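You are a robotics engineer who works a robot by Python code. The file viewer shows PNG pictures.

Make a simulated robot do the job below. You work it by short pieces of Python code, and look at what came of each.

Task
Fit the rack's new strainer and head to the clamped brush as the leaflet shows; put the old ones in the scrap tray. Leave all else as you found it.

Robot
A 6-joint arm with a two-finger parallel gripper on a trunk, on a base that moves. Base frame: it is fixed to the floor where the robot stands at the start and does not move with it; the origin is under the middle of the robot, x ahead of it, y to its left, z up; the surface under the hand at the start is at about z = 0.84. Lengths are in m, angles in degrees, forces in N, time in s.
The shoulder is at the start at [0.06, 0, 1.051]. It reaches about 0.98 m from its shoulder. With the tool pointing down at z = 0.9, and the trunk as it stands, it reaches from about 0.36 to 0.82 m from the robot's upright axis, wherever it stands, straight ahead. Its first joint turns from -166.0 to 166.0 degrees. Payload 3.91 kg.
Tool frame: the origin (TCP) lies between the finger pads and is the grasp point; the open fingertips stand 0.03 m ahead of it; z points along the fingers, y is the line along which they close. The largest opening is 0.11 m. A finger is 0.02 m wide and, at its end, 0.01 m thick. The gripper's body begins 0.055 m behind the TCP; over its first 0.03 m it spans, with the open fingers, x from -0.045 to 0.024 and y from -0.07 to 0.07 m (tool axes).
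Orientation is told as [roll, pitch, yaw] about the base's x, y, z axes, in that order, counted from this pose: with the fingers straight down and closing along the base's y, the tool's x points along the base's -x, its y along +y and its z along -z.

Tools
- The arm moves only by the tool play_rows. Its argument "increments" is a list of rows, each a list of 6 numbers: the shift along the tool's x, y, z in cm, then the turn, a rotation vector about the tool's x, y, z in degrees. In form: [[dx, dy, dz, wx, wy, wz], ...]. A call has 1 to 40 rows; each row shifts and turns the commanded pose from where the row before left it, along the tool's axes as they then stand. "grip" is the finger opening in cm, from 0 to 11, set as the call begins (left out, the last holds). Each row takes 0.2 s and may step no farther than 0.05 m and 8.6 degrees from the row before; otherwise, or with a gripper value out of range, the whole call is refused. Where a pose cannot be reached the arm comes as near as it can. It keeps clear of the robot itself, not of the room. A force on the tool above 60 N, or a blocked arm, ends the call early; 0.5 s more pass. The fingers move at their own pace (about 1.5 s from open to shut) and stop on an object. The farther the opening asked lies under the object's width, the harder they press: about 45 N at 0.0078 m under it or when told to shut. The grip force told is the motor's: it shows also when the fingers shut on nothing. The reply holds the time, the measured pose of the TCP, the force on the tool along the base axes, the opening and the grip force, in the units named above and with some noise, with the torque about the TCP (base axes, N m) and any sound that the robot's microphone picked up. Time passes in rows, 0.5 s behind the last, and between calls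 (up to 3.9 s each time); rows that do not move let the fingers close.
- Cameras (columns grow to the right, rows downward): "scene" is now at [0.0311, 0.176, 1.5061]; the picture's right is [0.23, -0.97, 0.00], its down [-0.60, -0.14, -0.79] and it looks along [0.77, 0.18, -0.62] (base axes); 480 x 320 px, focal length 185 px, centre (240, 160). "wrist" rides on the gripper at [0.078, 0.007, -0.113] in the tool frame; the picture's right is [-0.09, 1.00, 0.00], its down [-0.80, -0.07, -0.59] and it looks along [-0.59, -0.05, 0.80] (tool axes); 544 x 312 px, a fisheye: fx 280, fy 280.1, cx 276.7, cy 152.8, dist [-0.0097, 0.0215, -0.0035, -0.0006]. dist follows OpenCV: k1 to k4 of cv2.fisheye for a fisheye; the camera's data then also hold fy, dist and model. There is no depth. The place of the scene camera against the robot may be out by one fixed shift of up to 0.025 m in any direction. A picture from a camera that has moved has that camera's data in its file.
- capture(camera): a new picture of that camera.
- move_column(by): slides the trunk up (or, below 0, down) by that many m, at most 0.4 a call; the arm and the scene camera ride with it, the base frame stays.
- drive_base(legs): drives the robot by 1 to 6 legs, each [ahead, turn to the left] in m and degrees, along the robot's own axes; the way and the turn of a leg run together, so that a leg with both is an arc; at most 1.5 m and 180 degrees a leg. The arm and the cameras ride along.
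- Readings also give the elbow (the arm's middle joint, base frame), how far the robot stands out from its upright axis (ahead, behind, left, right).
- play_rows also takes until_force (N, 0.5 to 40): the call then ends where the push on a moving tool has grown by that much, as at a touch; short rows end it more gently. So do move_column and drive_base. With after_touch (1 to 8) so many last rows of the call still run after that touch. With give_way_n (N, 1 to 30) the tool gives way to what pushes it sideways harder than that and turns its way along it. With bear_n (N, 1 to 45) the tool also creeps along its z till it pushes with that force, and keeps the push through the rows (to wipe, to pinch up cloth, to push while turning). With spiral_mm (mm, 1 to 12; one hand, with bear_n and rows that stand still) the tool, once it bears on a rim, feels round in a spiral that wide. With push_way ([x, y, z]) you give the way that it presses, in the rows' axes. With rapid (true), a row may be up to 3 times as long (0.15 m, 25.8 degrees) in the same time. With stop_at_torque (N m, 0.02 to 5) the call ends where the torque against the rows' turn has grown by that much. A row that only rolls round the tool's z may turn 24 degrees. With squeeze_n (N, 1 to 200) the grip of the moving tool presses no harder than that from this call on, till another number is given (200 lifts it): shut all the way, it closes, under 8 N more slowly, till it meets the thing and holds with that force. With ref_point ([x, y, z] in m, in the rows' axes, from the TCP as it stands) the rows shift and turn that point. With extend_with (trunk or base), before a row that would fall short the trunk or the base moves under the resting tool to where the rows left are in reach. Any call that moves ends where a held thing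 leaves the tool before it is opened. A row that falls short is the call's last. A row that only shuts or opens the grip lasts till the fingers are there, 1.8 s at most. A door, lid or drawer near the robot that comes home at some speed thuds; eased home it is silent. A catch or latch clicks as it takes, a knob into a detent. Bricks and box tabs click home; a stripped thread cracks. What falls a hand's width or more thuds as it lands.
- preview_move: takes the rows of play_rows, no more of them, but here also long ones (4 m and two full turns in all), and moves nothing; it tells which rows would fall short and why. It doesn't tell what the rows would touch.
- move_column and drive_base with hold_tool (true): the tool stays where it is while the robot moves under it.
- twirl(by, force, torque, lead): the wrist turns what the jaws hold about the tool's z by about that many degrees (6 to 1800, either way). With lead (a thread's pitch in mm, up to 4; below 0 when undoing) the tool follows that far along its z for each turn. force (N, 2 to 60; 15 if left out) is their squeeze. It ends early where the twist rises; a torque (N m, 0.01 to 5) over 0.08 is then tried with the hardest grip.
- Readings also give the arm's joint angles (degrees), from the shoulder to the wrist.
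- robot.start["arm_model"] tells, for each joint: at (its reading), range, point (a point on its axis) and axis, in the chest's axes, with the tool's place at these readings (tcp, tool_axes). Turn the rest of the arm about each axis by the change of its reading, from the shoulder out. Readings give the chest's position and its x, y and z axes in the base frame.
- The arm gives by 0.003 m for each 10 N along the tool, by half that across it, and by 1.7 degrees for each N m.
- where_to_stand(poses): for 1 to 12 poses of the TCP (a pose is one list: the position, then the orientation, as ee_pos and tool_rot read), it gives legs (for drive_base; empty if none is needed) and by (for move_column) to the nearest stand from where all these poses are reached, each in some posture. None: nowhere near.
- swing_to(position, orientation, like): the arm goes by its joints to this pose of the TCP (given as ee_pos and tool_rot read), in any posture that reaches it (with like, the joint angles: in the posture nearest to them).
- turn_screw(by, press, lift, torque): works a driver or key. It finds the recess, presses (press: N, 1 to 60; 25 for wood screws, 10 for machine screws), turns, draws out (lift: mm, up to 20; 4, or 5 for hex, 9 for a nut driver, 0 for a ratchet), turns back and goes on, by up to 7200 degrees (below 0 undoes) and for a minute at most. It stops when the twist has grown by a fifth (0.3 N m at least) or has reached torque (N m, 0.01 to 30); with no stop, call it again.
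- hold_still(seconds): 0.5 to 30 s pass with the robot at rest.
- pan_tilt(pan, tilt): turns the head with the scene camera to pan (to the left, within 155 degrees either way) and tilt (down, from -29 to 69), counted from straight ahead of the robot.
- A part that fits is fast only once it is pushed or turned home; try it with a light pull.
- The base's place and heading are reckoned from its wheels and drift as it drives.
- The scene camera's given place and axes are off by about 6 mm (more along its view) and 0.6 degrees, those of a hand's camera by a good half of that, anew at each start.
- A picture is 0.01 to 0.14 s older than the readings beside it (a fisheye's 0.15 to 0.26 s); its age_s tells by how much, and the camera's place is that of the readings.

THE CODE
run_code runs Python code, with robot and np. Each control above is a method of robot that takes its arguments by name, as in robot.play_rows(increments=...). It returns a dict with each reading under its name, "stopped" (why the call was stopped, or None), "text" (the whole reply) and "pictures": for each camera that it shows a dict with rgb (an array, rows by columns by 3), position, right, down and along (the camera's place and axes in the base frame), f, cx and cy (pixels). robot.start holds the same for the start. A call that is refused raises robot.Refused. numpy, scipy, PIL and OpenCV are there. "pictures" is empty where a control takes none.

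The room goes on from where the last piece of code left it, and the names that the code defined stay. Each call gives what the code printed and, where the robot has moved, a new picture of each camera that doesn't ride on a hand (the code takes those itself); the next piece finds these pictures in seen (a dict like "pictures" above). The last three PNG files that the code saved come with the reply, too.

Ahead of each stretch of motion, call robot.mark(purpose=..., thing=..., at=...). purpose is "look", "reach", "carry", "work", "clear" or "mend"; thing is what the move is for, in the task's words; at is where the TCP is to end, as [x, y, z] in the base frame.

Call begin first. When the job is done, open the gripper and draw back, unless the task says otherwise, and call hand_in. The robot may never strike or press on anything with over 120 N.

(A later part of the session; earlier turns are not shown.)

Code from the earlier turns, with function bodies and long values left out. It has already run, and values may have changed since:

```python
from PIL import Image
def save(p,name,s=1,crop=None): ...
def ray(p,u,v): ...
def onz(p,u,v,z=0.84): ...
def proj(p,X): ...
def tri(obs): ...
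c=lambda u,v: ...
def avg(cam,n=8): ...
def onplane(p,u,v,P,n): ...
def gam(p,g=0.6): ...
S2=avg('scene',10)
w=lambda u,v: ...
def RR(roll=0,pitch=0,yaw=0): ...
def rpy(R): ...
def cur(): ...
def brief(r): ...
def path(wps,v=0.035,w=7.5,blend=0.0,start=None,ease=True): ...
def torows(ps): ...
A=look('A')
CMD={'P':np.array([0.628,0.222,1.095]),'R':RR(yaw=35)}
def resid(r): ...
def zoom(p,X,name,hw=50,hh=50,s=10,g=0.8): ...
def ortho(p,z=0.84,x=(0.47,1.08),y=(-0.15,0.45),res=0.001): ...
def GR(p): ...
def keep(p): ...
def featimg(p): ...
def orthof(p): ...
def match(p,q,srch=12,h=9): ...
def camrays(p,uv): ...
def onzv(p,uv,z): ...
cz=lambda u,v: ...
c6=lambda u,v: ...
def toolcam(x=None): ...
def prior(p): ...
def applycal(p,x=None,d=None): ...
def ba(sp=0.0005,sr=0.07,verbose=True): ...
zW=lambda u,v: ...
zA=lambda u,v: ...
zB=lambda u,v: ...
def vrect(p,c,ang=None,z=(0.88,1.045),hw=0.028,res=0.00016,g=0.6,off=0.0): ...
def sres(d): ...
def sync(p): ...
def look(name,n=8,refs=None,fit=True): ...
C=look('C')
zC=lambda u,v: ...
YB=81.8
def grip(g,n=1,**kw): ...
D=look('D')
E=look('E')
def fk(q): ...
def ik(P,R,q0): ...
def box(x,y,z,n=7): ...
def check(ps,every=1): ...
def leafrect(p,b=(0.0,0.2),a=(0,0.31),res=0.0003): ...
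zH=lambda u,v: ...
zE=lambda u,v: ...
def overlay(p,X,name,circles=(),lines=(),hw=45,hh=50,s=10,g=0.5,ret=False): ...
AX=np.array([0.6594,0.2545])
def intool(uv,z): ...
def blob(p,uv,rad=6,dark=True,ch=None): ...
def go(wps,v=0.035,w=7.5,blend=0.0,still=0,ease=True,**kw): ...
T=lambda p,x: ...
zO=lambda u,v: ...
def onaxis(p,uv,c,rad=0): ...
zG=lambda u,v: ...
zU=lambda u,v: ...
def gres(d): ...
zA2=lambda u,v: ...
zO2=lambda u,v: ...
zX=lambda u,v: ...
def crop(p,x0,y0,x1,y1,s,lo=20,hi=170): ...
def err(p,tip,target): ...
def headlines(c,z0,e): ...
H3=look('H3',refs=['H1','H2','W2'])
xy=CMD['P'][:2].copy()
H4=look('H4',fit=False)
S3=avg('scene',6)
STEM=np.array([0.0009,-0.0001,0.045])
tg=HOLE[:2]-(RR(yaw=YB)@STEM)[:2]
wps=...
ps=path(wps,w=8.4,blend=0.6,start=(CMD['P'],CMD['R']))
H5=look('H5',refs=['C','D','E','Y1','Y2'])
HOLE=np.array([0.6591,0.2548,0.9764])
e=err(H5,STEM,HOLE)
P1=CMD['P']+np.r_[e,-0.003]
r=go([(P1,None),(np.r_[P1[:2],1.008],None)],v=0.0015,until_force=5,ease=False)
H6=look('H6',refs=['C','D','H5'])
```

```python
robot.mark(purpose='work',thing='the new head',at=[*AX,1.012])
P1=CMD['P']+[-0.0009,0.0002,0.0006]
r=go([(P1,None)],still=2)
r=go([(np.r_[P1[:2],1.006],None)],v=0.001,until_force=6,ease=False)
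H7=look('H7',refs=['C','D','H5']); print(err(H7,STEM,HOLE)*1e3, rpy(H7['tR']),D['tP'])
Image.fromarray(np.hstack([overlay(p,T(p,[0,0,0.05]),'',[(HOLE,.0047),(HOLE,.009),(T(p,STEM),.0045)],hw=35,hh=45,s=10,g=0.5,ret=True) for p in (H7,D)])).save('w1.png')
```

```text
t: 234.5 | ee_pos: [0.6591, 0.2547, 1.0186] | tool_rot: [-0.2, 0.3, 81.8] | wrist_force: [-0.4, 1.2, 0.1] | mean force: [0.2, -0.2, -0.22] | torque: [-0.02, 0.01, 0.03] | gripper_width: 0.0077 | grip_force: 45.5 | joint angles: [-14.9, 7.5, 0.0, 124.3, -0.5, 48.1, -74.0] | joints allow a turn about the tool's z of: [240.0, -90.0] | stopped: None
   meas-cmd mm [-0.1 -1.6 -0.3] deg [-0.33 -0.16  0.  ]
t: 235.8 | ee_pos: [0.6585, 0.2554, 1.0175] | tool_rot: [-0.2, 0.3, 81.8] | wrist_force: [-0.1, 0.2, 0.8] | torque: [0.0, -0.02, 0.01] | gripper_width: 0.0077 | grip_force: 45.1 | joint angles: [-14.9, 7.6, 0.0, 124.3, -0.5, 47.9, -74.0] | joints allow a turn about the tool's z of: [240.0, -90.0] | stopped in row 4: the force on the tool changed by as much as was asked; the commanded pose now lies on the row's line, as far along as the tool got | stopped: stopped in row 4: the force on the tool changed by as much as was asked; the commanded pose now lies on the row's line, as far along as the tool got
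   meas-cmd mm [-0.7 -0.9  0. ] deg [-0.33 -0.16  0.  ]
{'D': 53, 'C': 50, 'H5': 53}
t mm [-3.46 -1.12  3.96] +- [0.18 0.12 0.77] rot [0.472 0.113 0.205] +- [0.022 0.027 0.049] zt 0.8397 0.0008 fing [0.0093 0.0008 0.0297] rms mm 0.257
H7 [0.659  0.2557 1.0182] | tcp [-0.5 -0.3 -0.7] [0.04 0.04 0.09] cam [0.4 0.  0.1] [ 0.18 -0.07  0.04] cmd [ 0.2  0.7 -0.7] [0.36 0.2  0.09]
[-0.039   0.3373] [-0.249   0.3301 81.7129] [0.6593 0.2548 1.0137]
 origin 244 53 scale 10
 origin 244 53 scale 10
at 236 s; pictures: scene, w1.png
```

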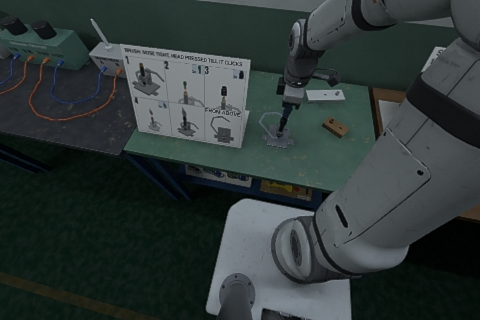

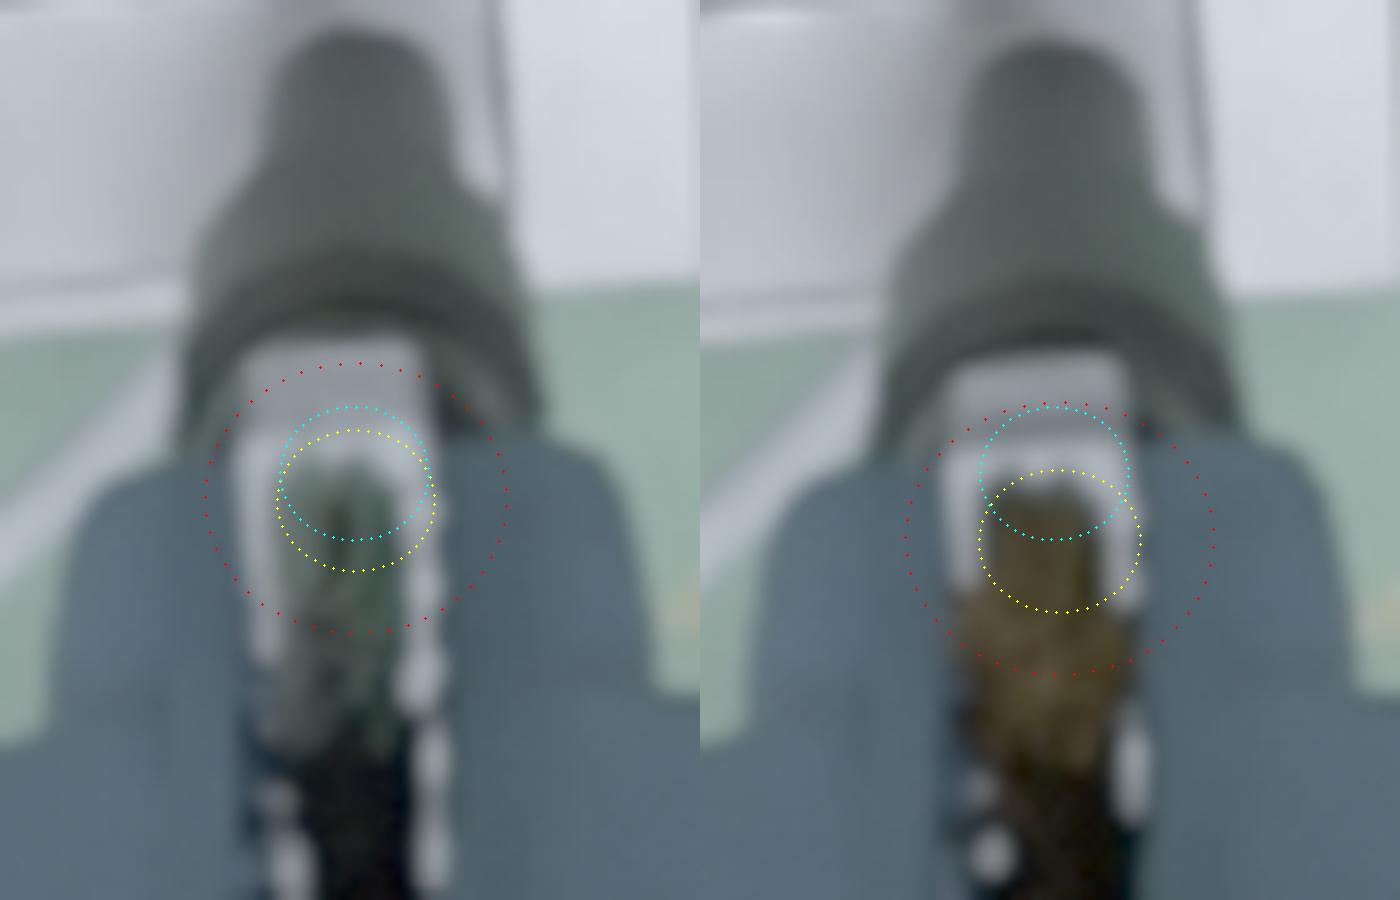

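```python
r=brief(robot.play_rows(increments=[[0]*6]*5,bear_n=18,spiral_mm=2))
CMD['P']=cur()[0]
H8=look('H8',refs=['C','D','H5']); print(err(H8,STEM,HOLE)*1e3, rpy(H8['tR']),D['tP'])
Image.fromarray(np.hstack([overlay(p,T(p,[0,0,0.05]),'',[(HOLE,.0047),(HOLE,.009),(T(p,STEM),.0045)],hw=35,hh=45,s=10,g=0.5,ret=True) for p in (H8,D)])).save('w1.png')
```

```text
t: 241.5 | ee_pos: [0.6587, 0.2582, 1.0102] | tool_rot: [0.3, 0.0, 81.8] | wrist_force: [-3.3, -0.5, -0.4] | mean force: [-0.63, -0.42, 8.05] | torque: [0.1, 0.02, 0.01] | gripper_width: 0.0077 | grip_force: 45.3 | joint angles: [-14.9, 8.6, 0.0, 124.4, 0.1, 47.3, -74.4] | joints allow a turn about the tool's z of: [240.0, -90.0] | the tool went since the first touch: [0.0014, 0.0018, -0.0071] | heard: snap | stopped in row 5: it sank and bears again, or is held from two sides; the commanded pose is now the measured one | stopped: stopped in row 5: it sank and bears again, or is held from two sides; the commanded pose is now the measured one
{'D': 53, 'C': 49, 'H5': 52}
t mm [-3.46 -1.13  3.92] +- [0.18 0.12 0.76] rot [0.474 0.12  0.201] +- [0.022 0.027 0.049] zt 0.8397 0.0008 fing [0.0093 0.0008 0.0297] rms mm 0.252
H8 [0.6596 0.2573 1.0109] | tcp [-0.9  0.9 -0.7] [0.09 0.11 0.04] cam [-0.1 -1.1  0.4] [ 0.15  0.08 -0.05] cmd [-0.9  0.9 -0.7] [ 0.05 -0.18  0.04]
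[-0.3358 -1.5509] [ 0.174   0.0777 81.7556] [0.6593 0.2548 1.0137]
 origin 244 53 scale 10
 origin 244 53 scale 10
at 242 s; pictures: scene, w1.png
```

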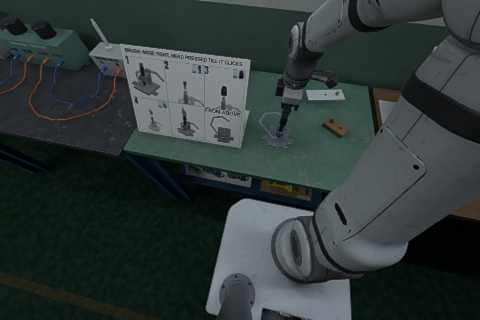

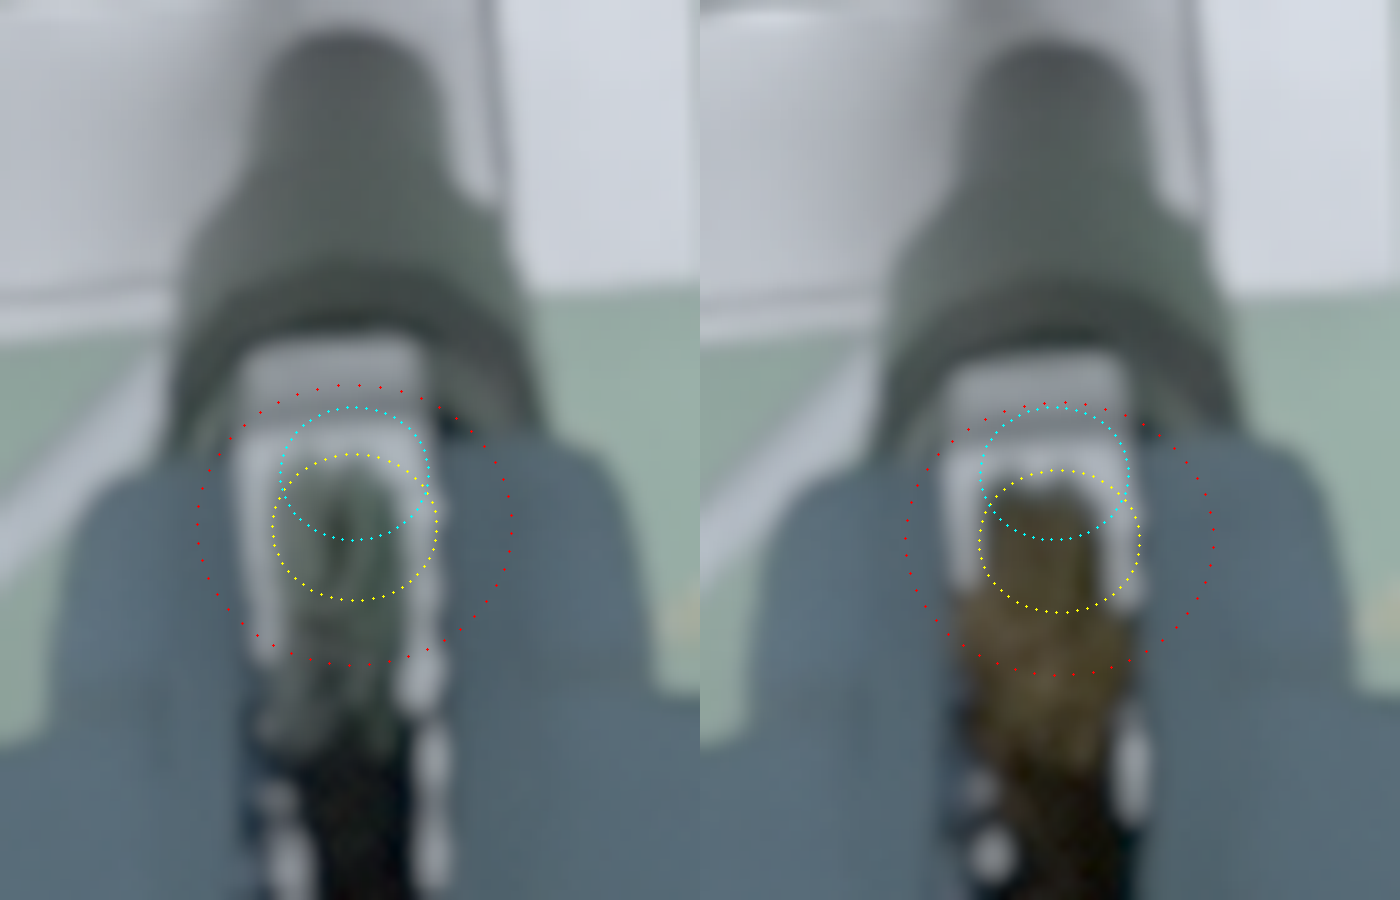

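```python
CMD['R']=cur()[1]
P1=CMD['P']+[-0.0006,0,0]
r=go([(P1,None)],still=2)
r=go([(P1+[0,0,0.003],None)],v=0.0003,until_force=2.5,ease=False)
H9=look('H9',refs=['H8','D','H5']); print((H9['tP']-H8['tP'])*1e3)
```

```text
t: 242.2 | ee_pos: [0.6587, 0.2583, 1.0102] | tool_rot: [0.2, 0.0, 81.9] | wrist_force: [-0.8, 0.2, -0.5] | mean force: [-0.78, -0.18, -0.17] | torque: [0.14, -0.05, -0.03] | gripper_width: 0.0077 | grip_force: 45.1 | joint angles: [-15.0, 8.5, 0.0, 124.5, 0.0, 47.1, -74.3] | joints allow a turn about the tool's z of: [240.0, -100.0] | stopped: None
   meas-cmd mm [0.6 0.1 0. ] deg [-0.01 -0.1   0.1 ]
t: 243.9 | ee_pos: [0.6586, 0.2584, 1.0102] | tool_rot: [0.1, 0.2, 81.8] | wrist_force: [-1.1, -1.5, -0.2] | torque: [0.2, 0.0, -0.01] | gripper_width: 0.0077 | grip_force: 45.4 | joint angles: [-15.1, 8.5, 0.0, 124.5, -0.2, 47.1, -74.0] | joints allow a turn about the tool's z of: [240.0, -90.0] | stopped in row 6: the force on the tool changed by as much as was asked; the commanded pose now lies on the row's line, as far along as the tool got | stopped: stopped in row 6: the force on the tool changed by as much as was asked; the commanded pose now lies on the row's line, as far along as the tool got
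   meas-cmd mm [0.5 0.2 0. ] deg [-0.23 -0.17  0.  ]
{'H8': 56, 'D': 54, 'H5': 53}
t mm [-3.46 -1.13  3.91] +- [0.18 0.12 0.76] rot [0.474 0.121 0.199] +- [0.022 0.027 0.049] zt 0.8397 0.0008 fing [0.0093 0.0008 0.0297] rms mm 0.247
H9 [0.6595 0.2574 1.0109] | tcp [-0.9  1.  -0.7] [-0.06 -0.01  0.1 ] cam [ 0.5 -0.8  0.8] [ 0.06  0.01 -0.12] cmd [-1.4  0.8 -0.7] [0.17 0.16 0.1 ]
[-0.1055  0.0674  0.0099]
at 244 s; pictures: scene
```

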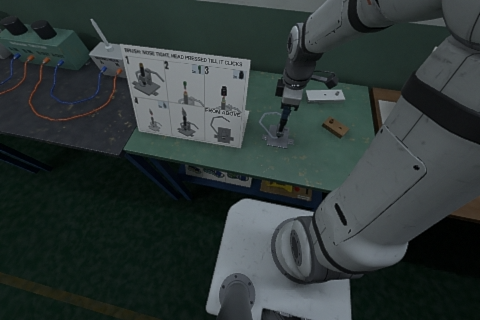

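```python
robot.mark(purpose='clear',thing='the new head',at=[0.62,0.13,1.125])
r=grip(3.0,n=2)
H10=look('H10',refs=['H8','C','D'])
r=go([(np.r_[CMD['P'][:2],1.105],None),([0.62,0.13,1.125],RR(yaw=45))],v=0.025,blend=0.4,grip=8,still=2)
Fi=look('Fi',refs=['A','W2','B']); save(Fi,'w0.png',2.5)
Image.fromarray(np.hstack([overlay(p,[*AX,1.0],'',[(HOLE,.009)],headlines([0.6594,0.2548],0.9764,np.array([-0.1426,-0.9898,0])),hw=30,hh=68,s=7,g=0.6,ret=True) for p in (C,H10,A,Fi)])).save('w1.png')
S4=avg('scene',8)
Image.fromarray(np.vstack([np.array(Image.fromarray(gam(p,0.75)['rgb'][80:155,225:365]).resize((1120,600),Image.LANCZOS)) for p in (S2,S4)])).save('s1.png')
```

```text
t: 244.6 | ee_pos: [0.6587, 0.2584, 1.0101] | tool_rot: [0.1, 0.1, 81.8] | wrist_force: [1.0, -0.8, 0.2] | mean force: [-0.08, -0.33, -0.05] | torque: [-0.01, 0.0, 0.0] | gripper_width: 0.0297 | grip_force: 0.2 | joint angles: [-15.0, 8.5, 0.0, 124.5, -0.1, 47.1, -74.1] | joints allow a turn about the tool's z of: [240.0, -90.0] | stopped: None
   meas-cmd mm [ 0.6  0.2 -0.1] deg [-0.13 -0.18  0.  ]
{'H8': 52, 'D': 51, 'C': 49}
t mm [-3.45 -1.14  3.89] +- [0.18 0.12 0.76] rot [0.474 0.121 0.197] +- [0.021 0.027 0.049] zt 0.8397 0.0008 fing [0.0093 0.0008 0.0297] rms mm 0.243
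H10 [0.6595 0.2573 1.0107] | tcp [-0.8  1.1 -0.6] [-0.04 -0.    0.09] cam [ 0.5 -0.6  0.7] [-0.    0.04 -0.13] cmd [-1.4  0.9 -0.5] [0.09 0.18 0.09]
t: 247.6 | ee_pos: [0.6214, 0.13, 1.1258] | tool_rot: [-0.8, -0.1, 44.9] | wrist_force: [-0.3, 0.1, 0.3] | mean force: [-0.14, 0.03, -0.11] | torque: [0.01, 0.01, -0.01] | gripper_width: 0.0797 | grip_force: 0.1 | joint angles: [4.6, -4.6, 0.0, 119.5, -0.4, 64.6, -56.8] | joints allow a turn about the tool's z of: [230.0, -110.0] | stopped: None
   meas-cmd mm [1.4 0.  0.8] deg [-0.5  -0.64 -0.1 ]
{'W2': 13, 'B': 21, 'A': 31}
t mm [-3.34 -1.15  3.79] +- [0.17 0.12 0.76] rot [0.468 0.106 0.201] +- [0.021 0.026 0.048] zt 0.8398 0.0008 fing [0.0093 0.0009 0.0297] rms mm 0.244
Fi [0.6211 0.1302 1.1264] | tcp [ 0.3 -0.2 -0.6] [-0.47 -0.1  -0.25] cam [0.2 1.1 0.9] [-0.54  0.   -0.19] cmd [-1.1 -0.2 -1.4] [ 0.02  0.54 -0.15]
 origin 250 54 scale 7
 origin 248 58 scale 7
 origin 264 54 scale 7
 origin 314 92 scale 7
at 248 s; pictures: scene, w0.png, w1.png, s1.png
```

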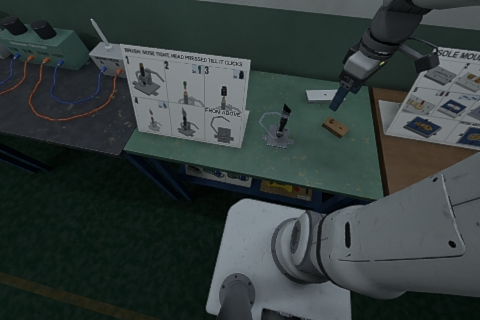

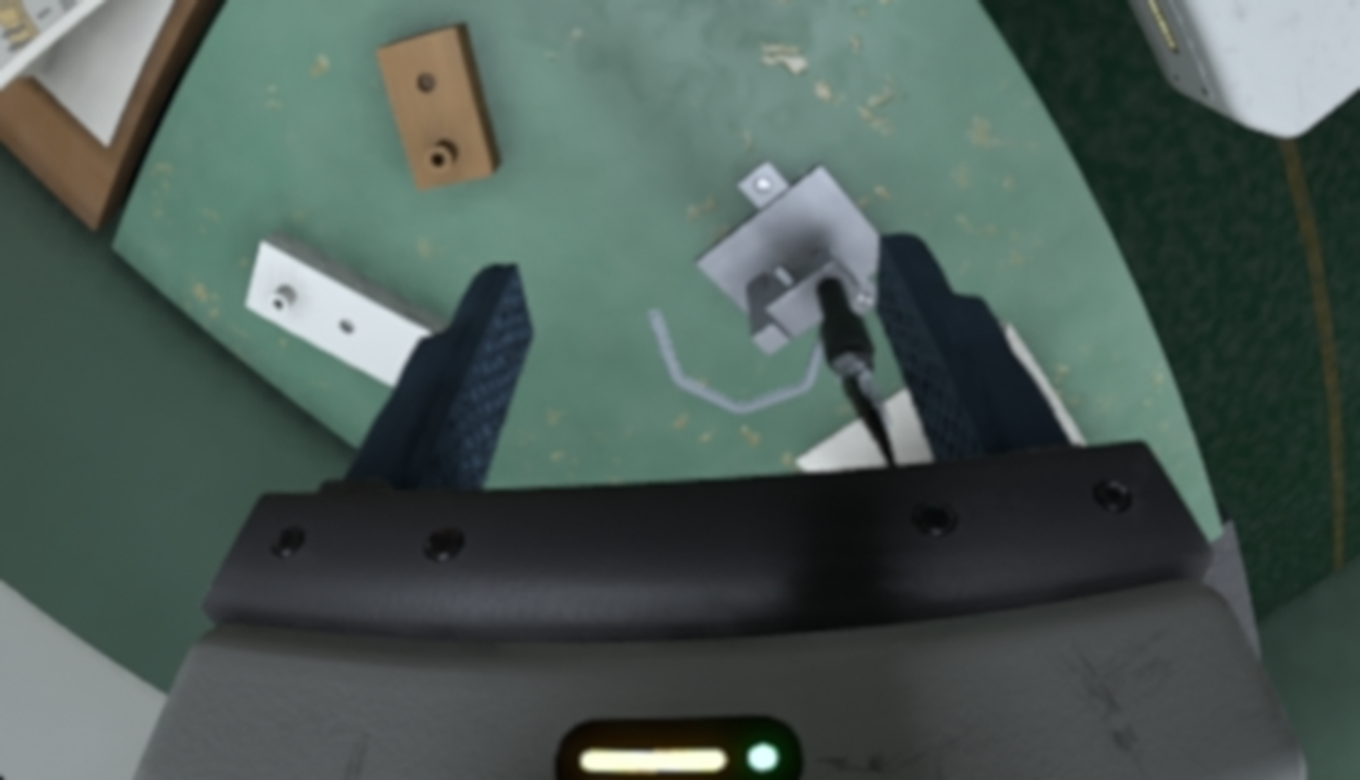

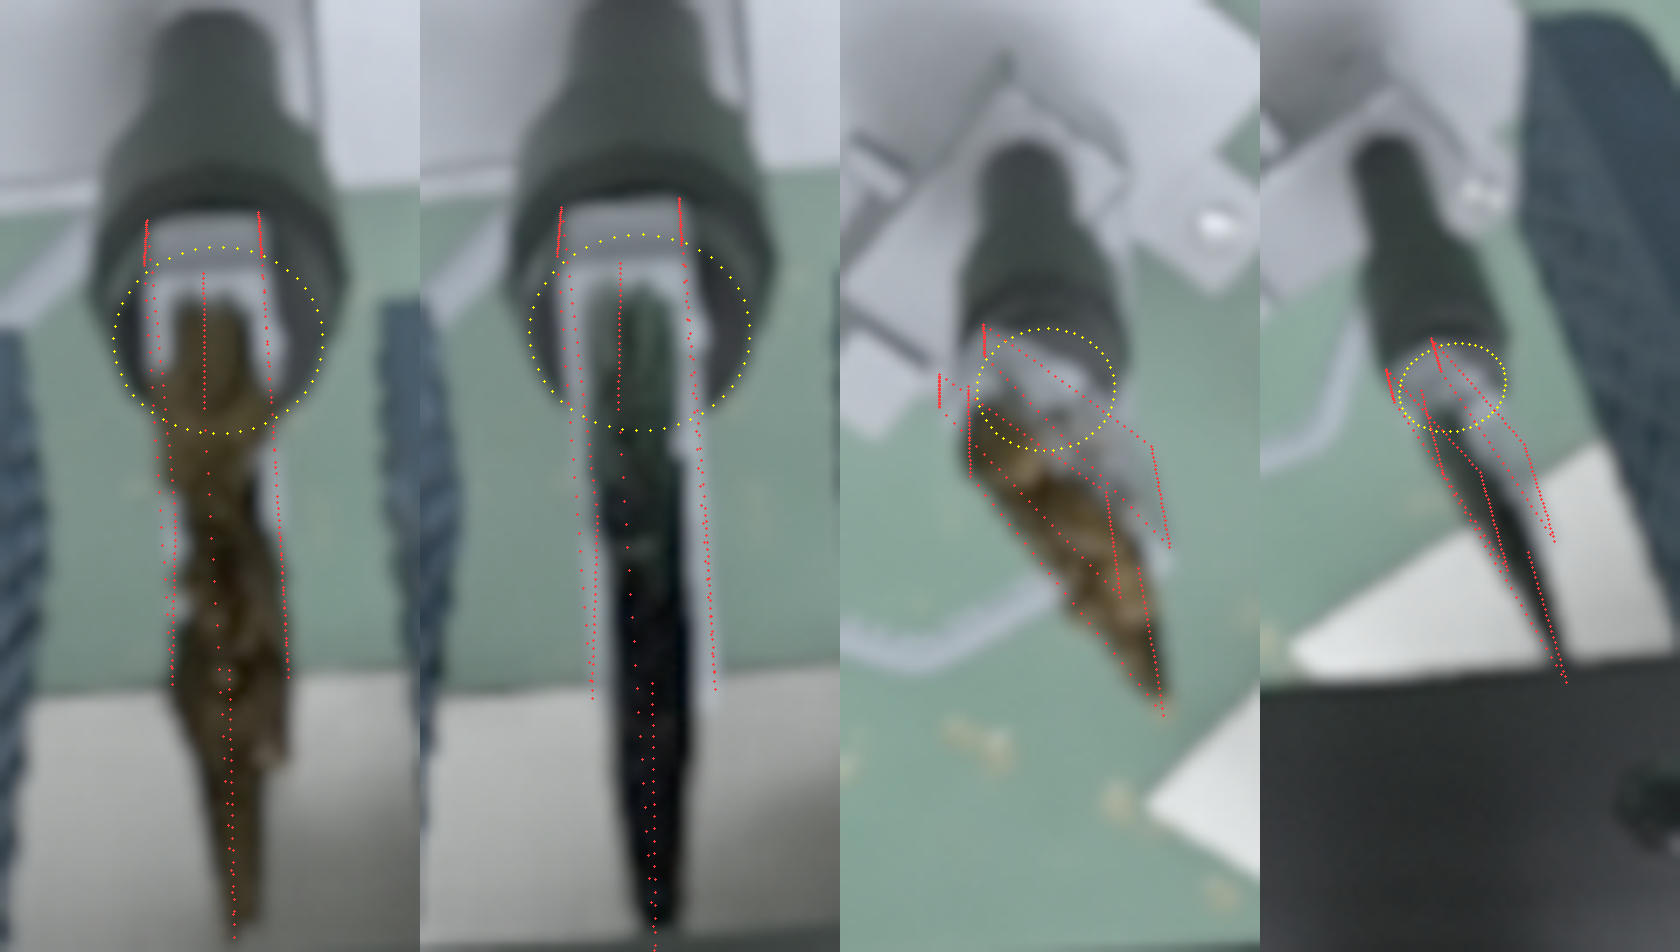

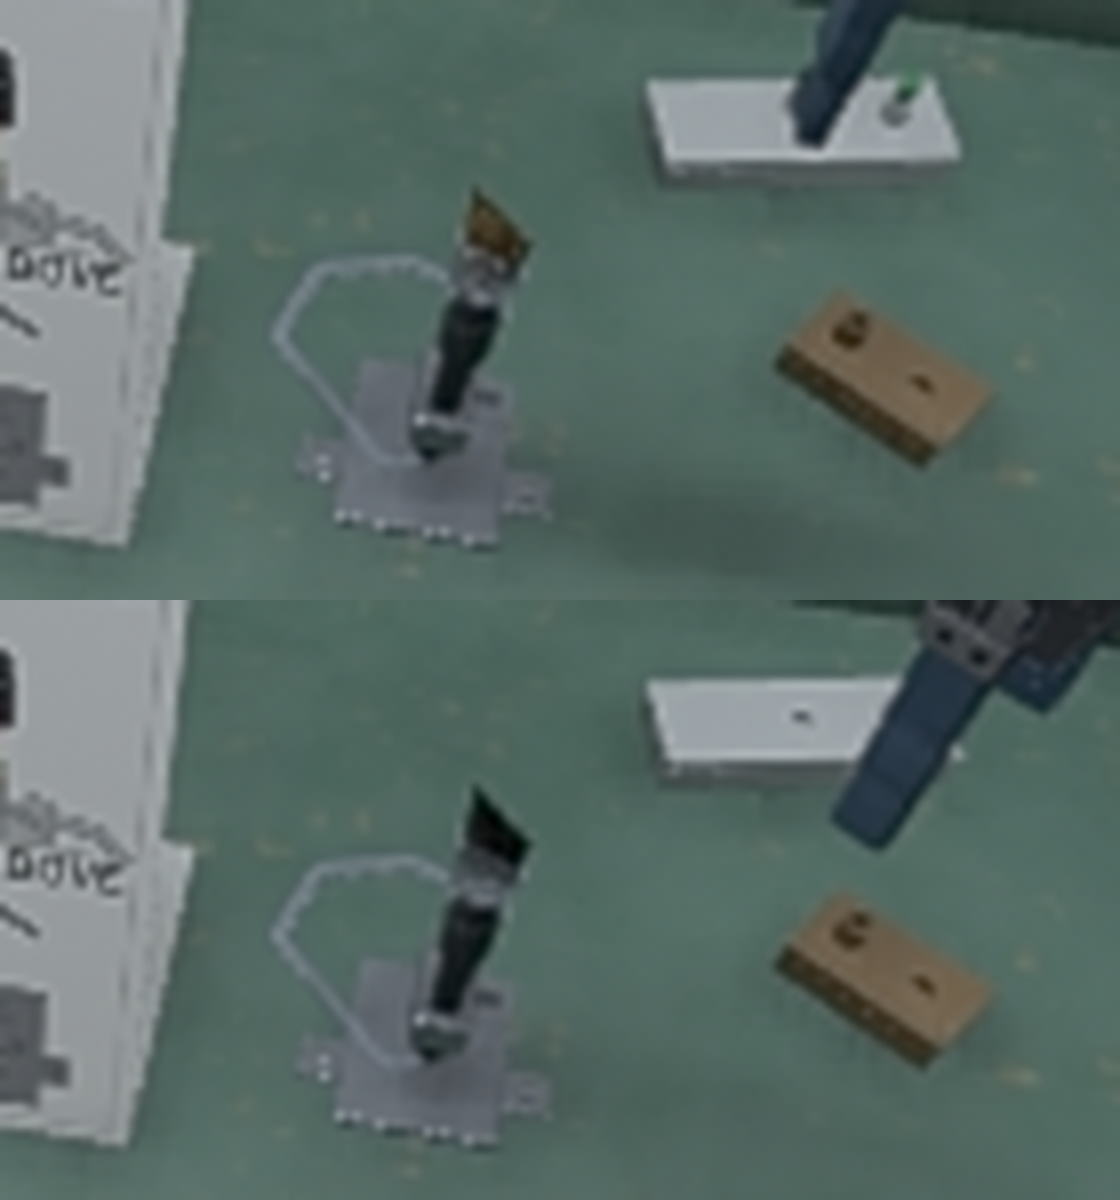

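Request:
hand_in()

```text
Handed in.
```

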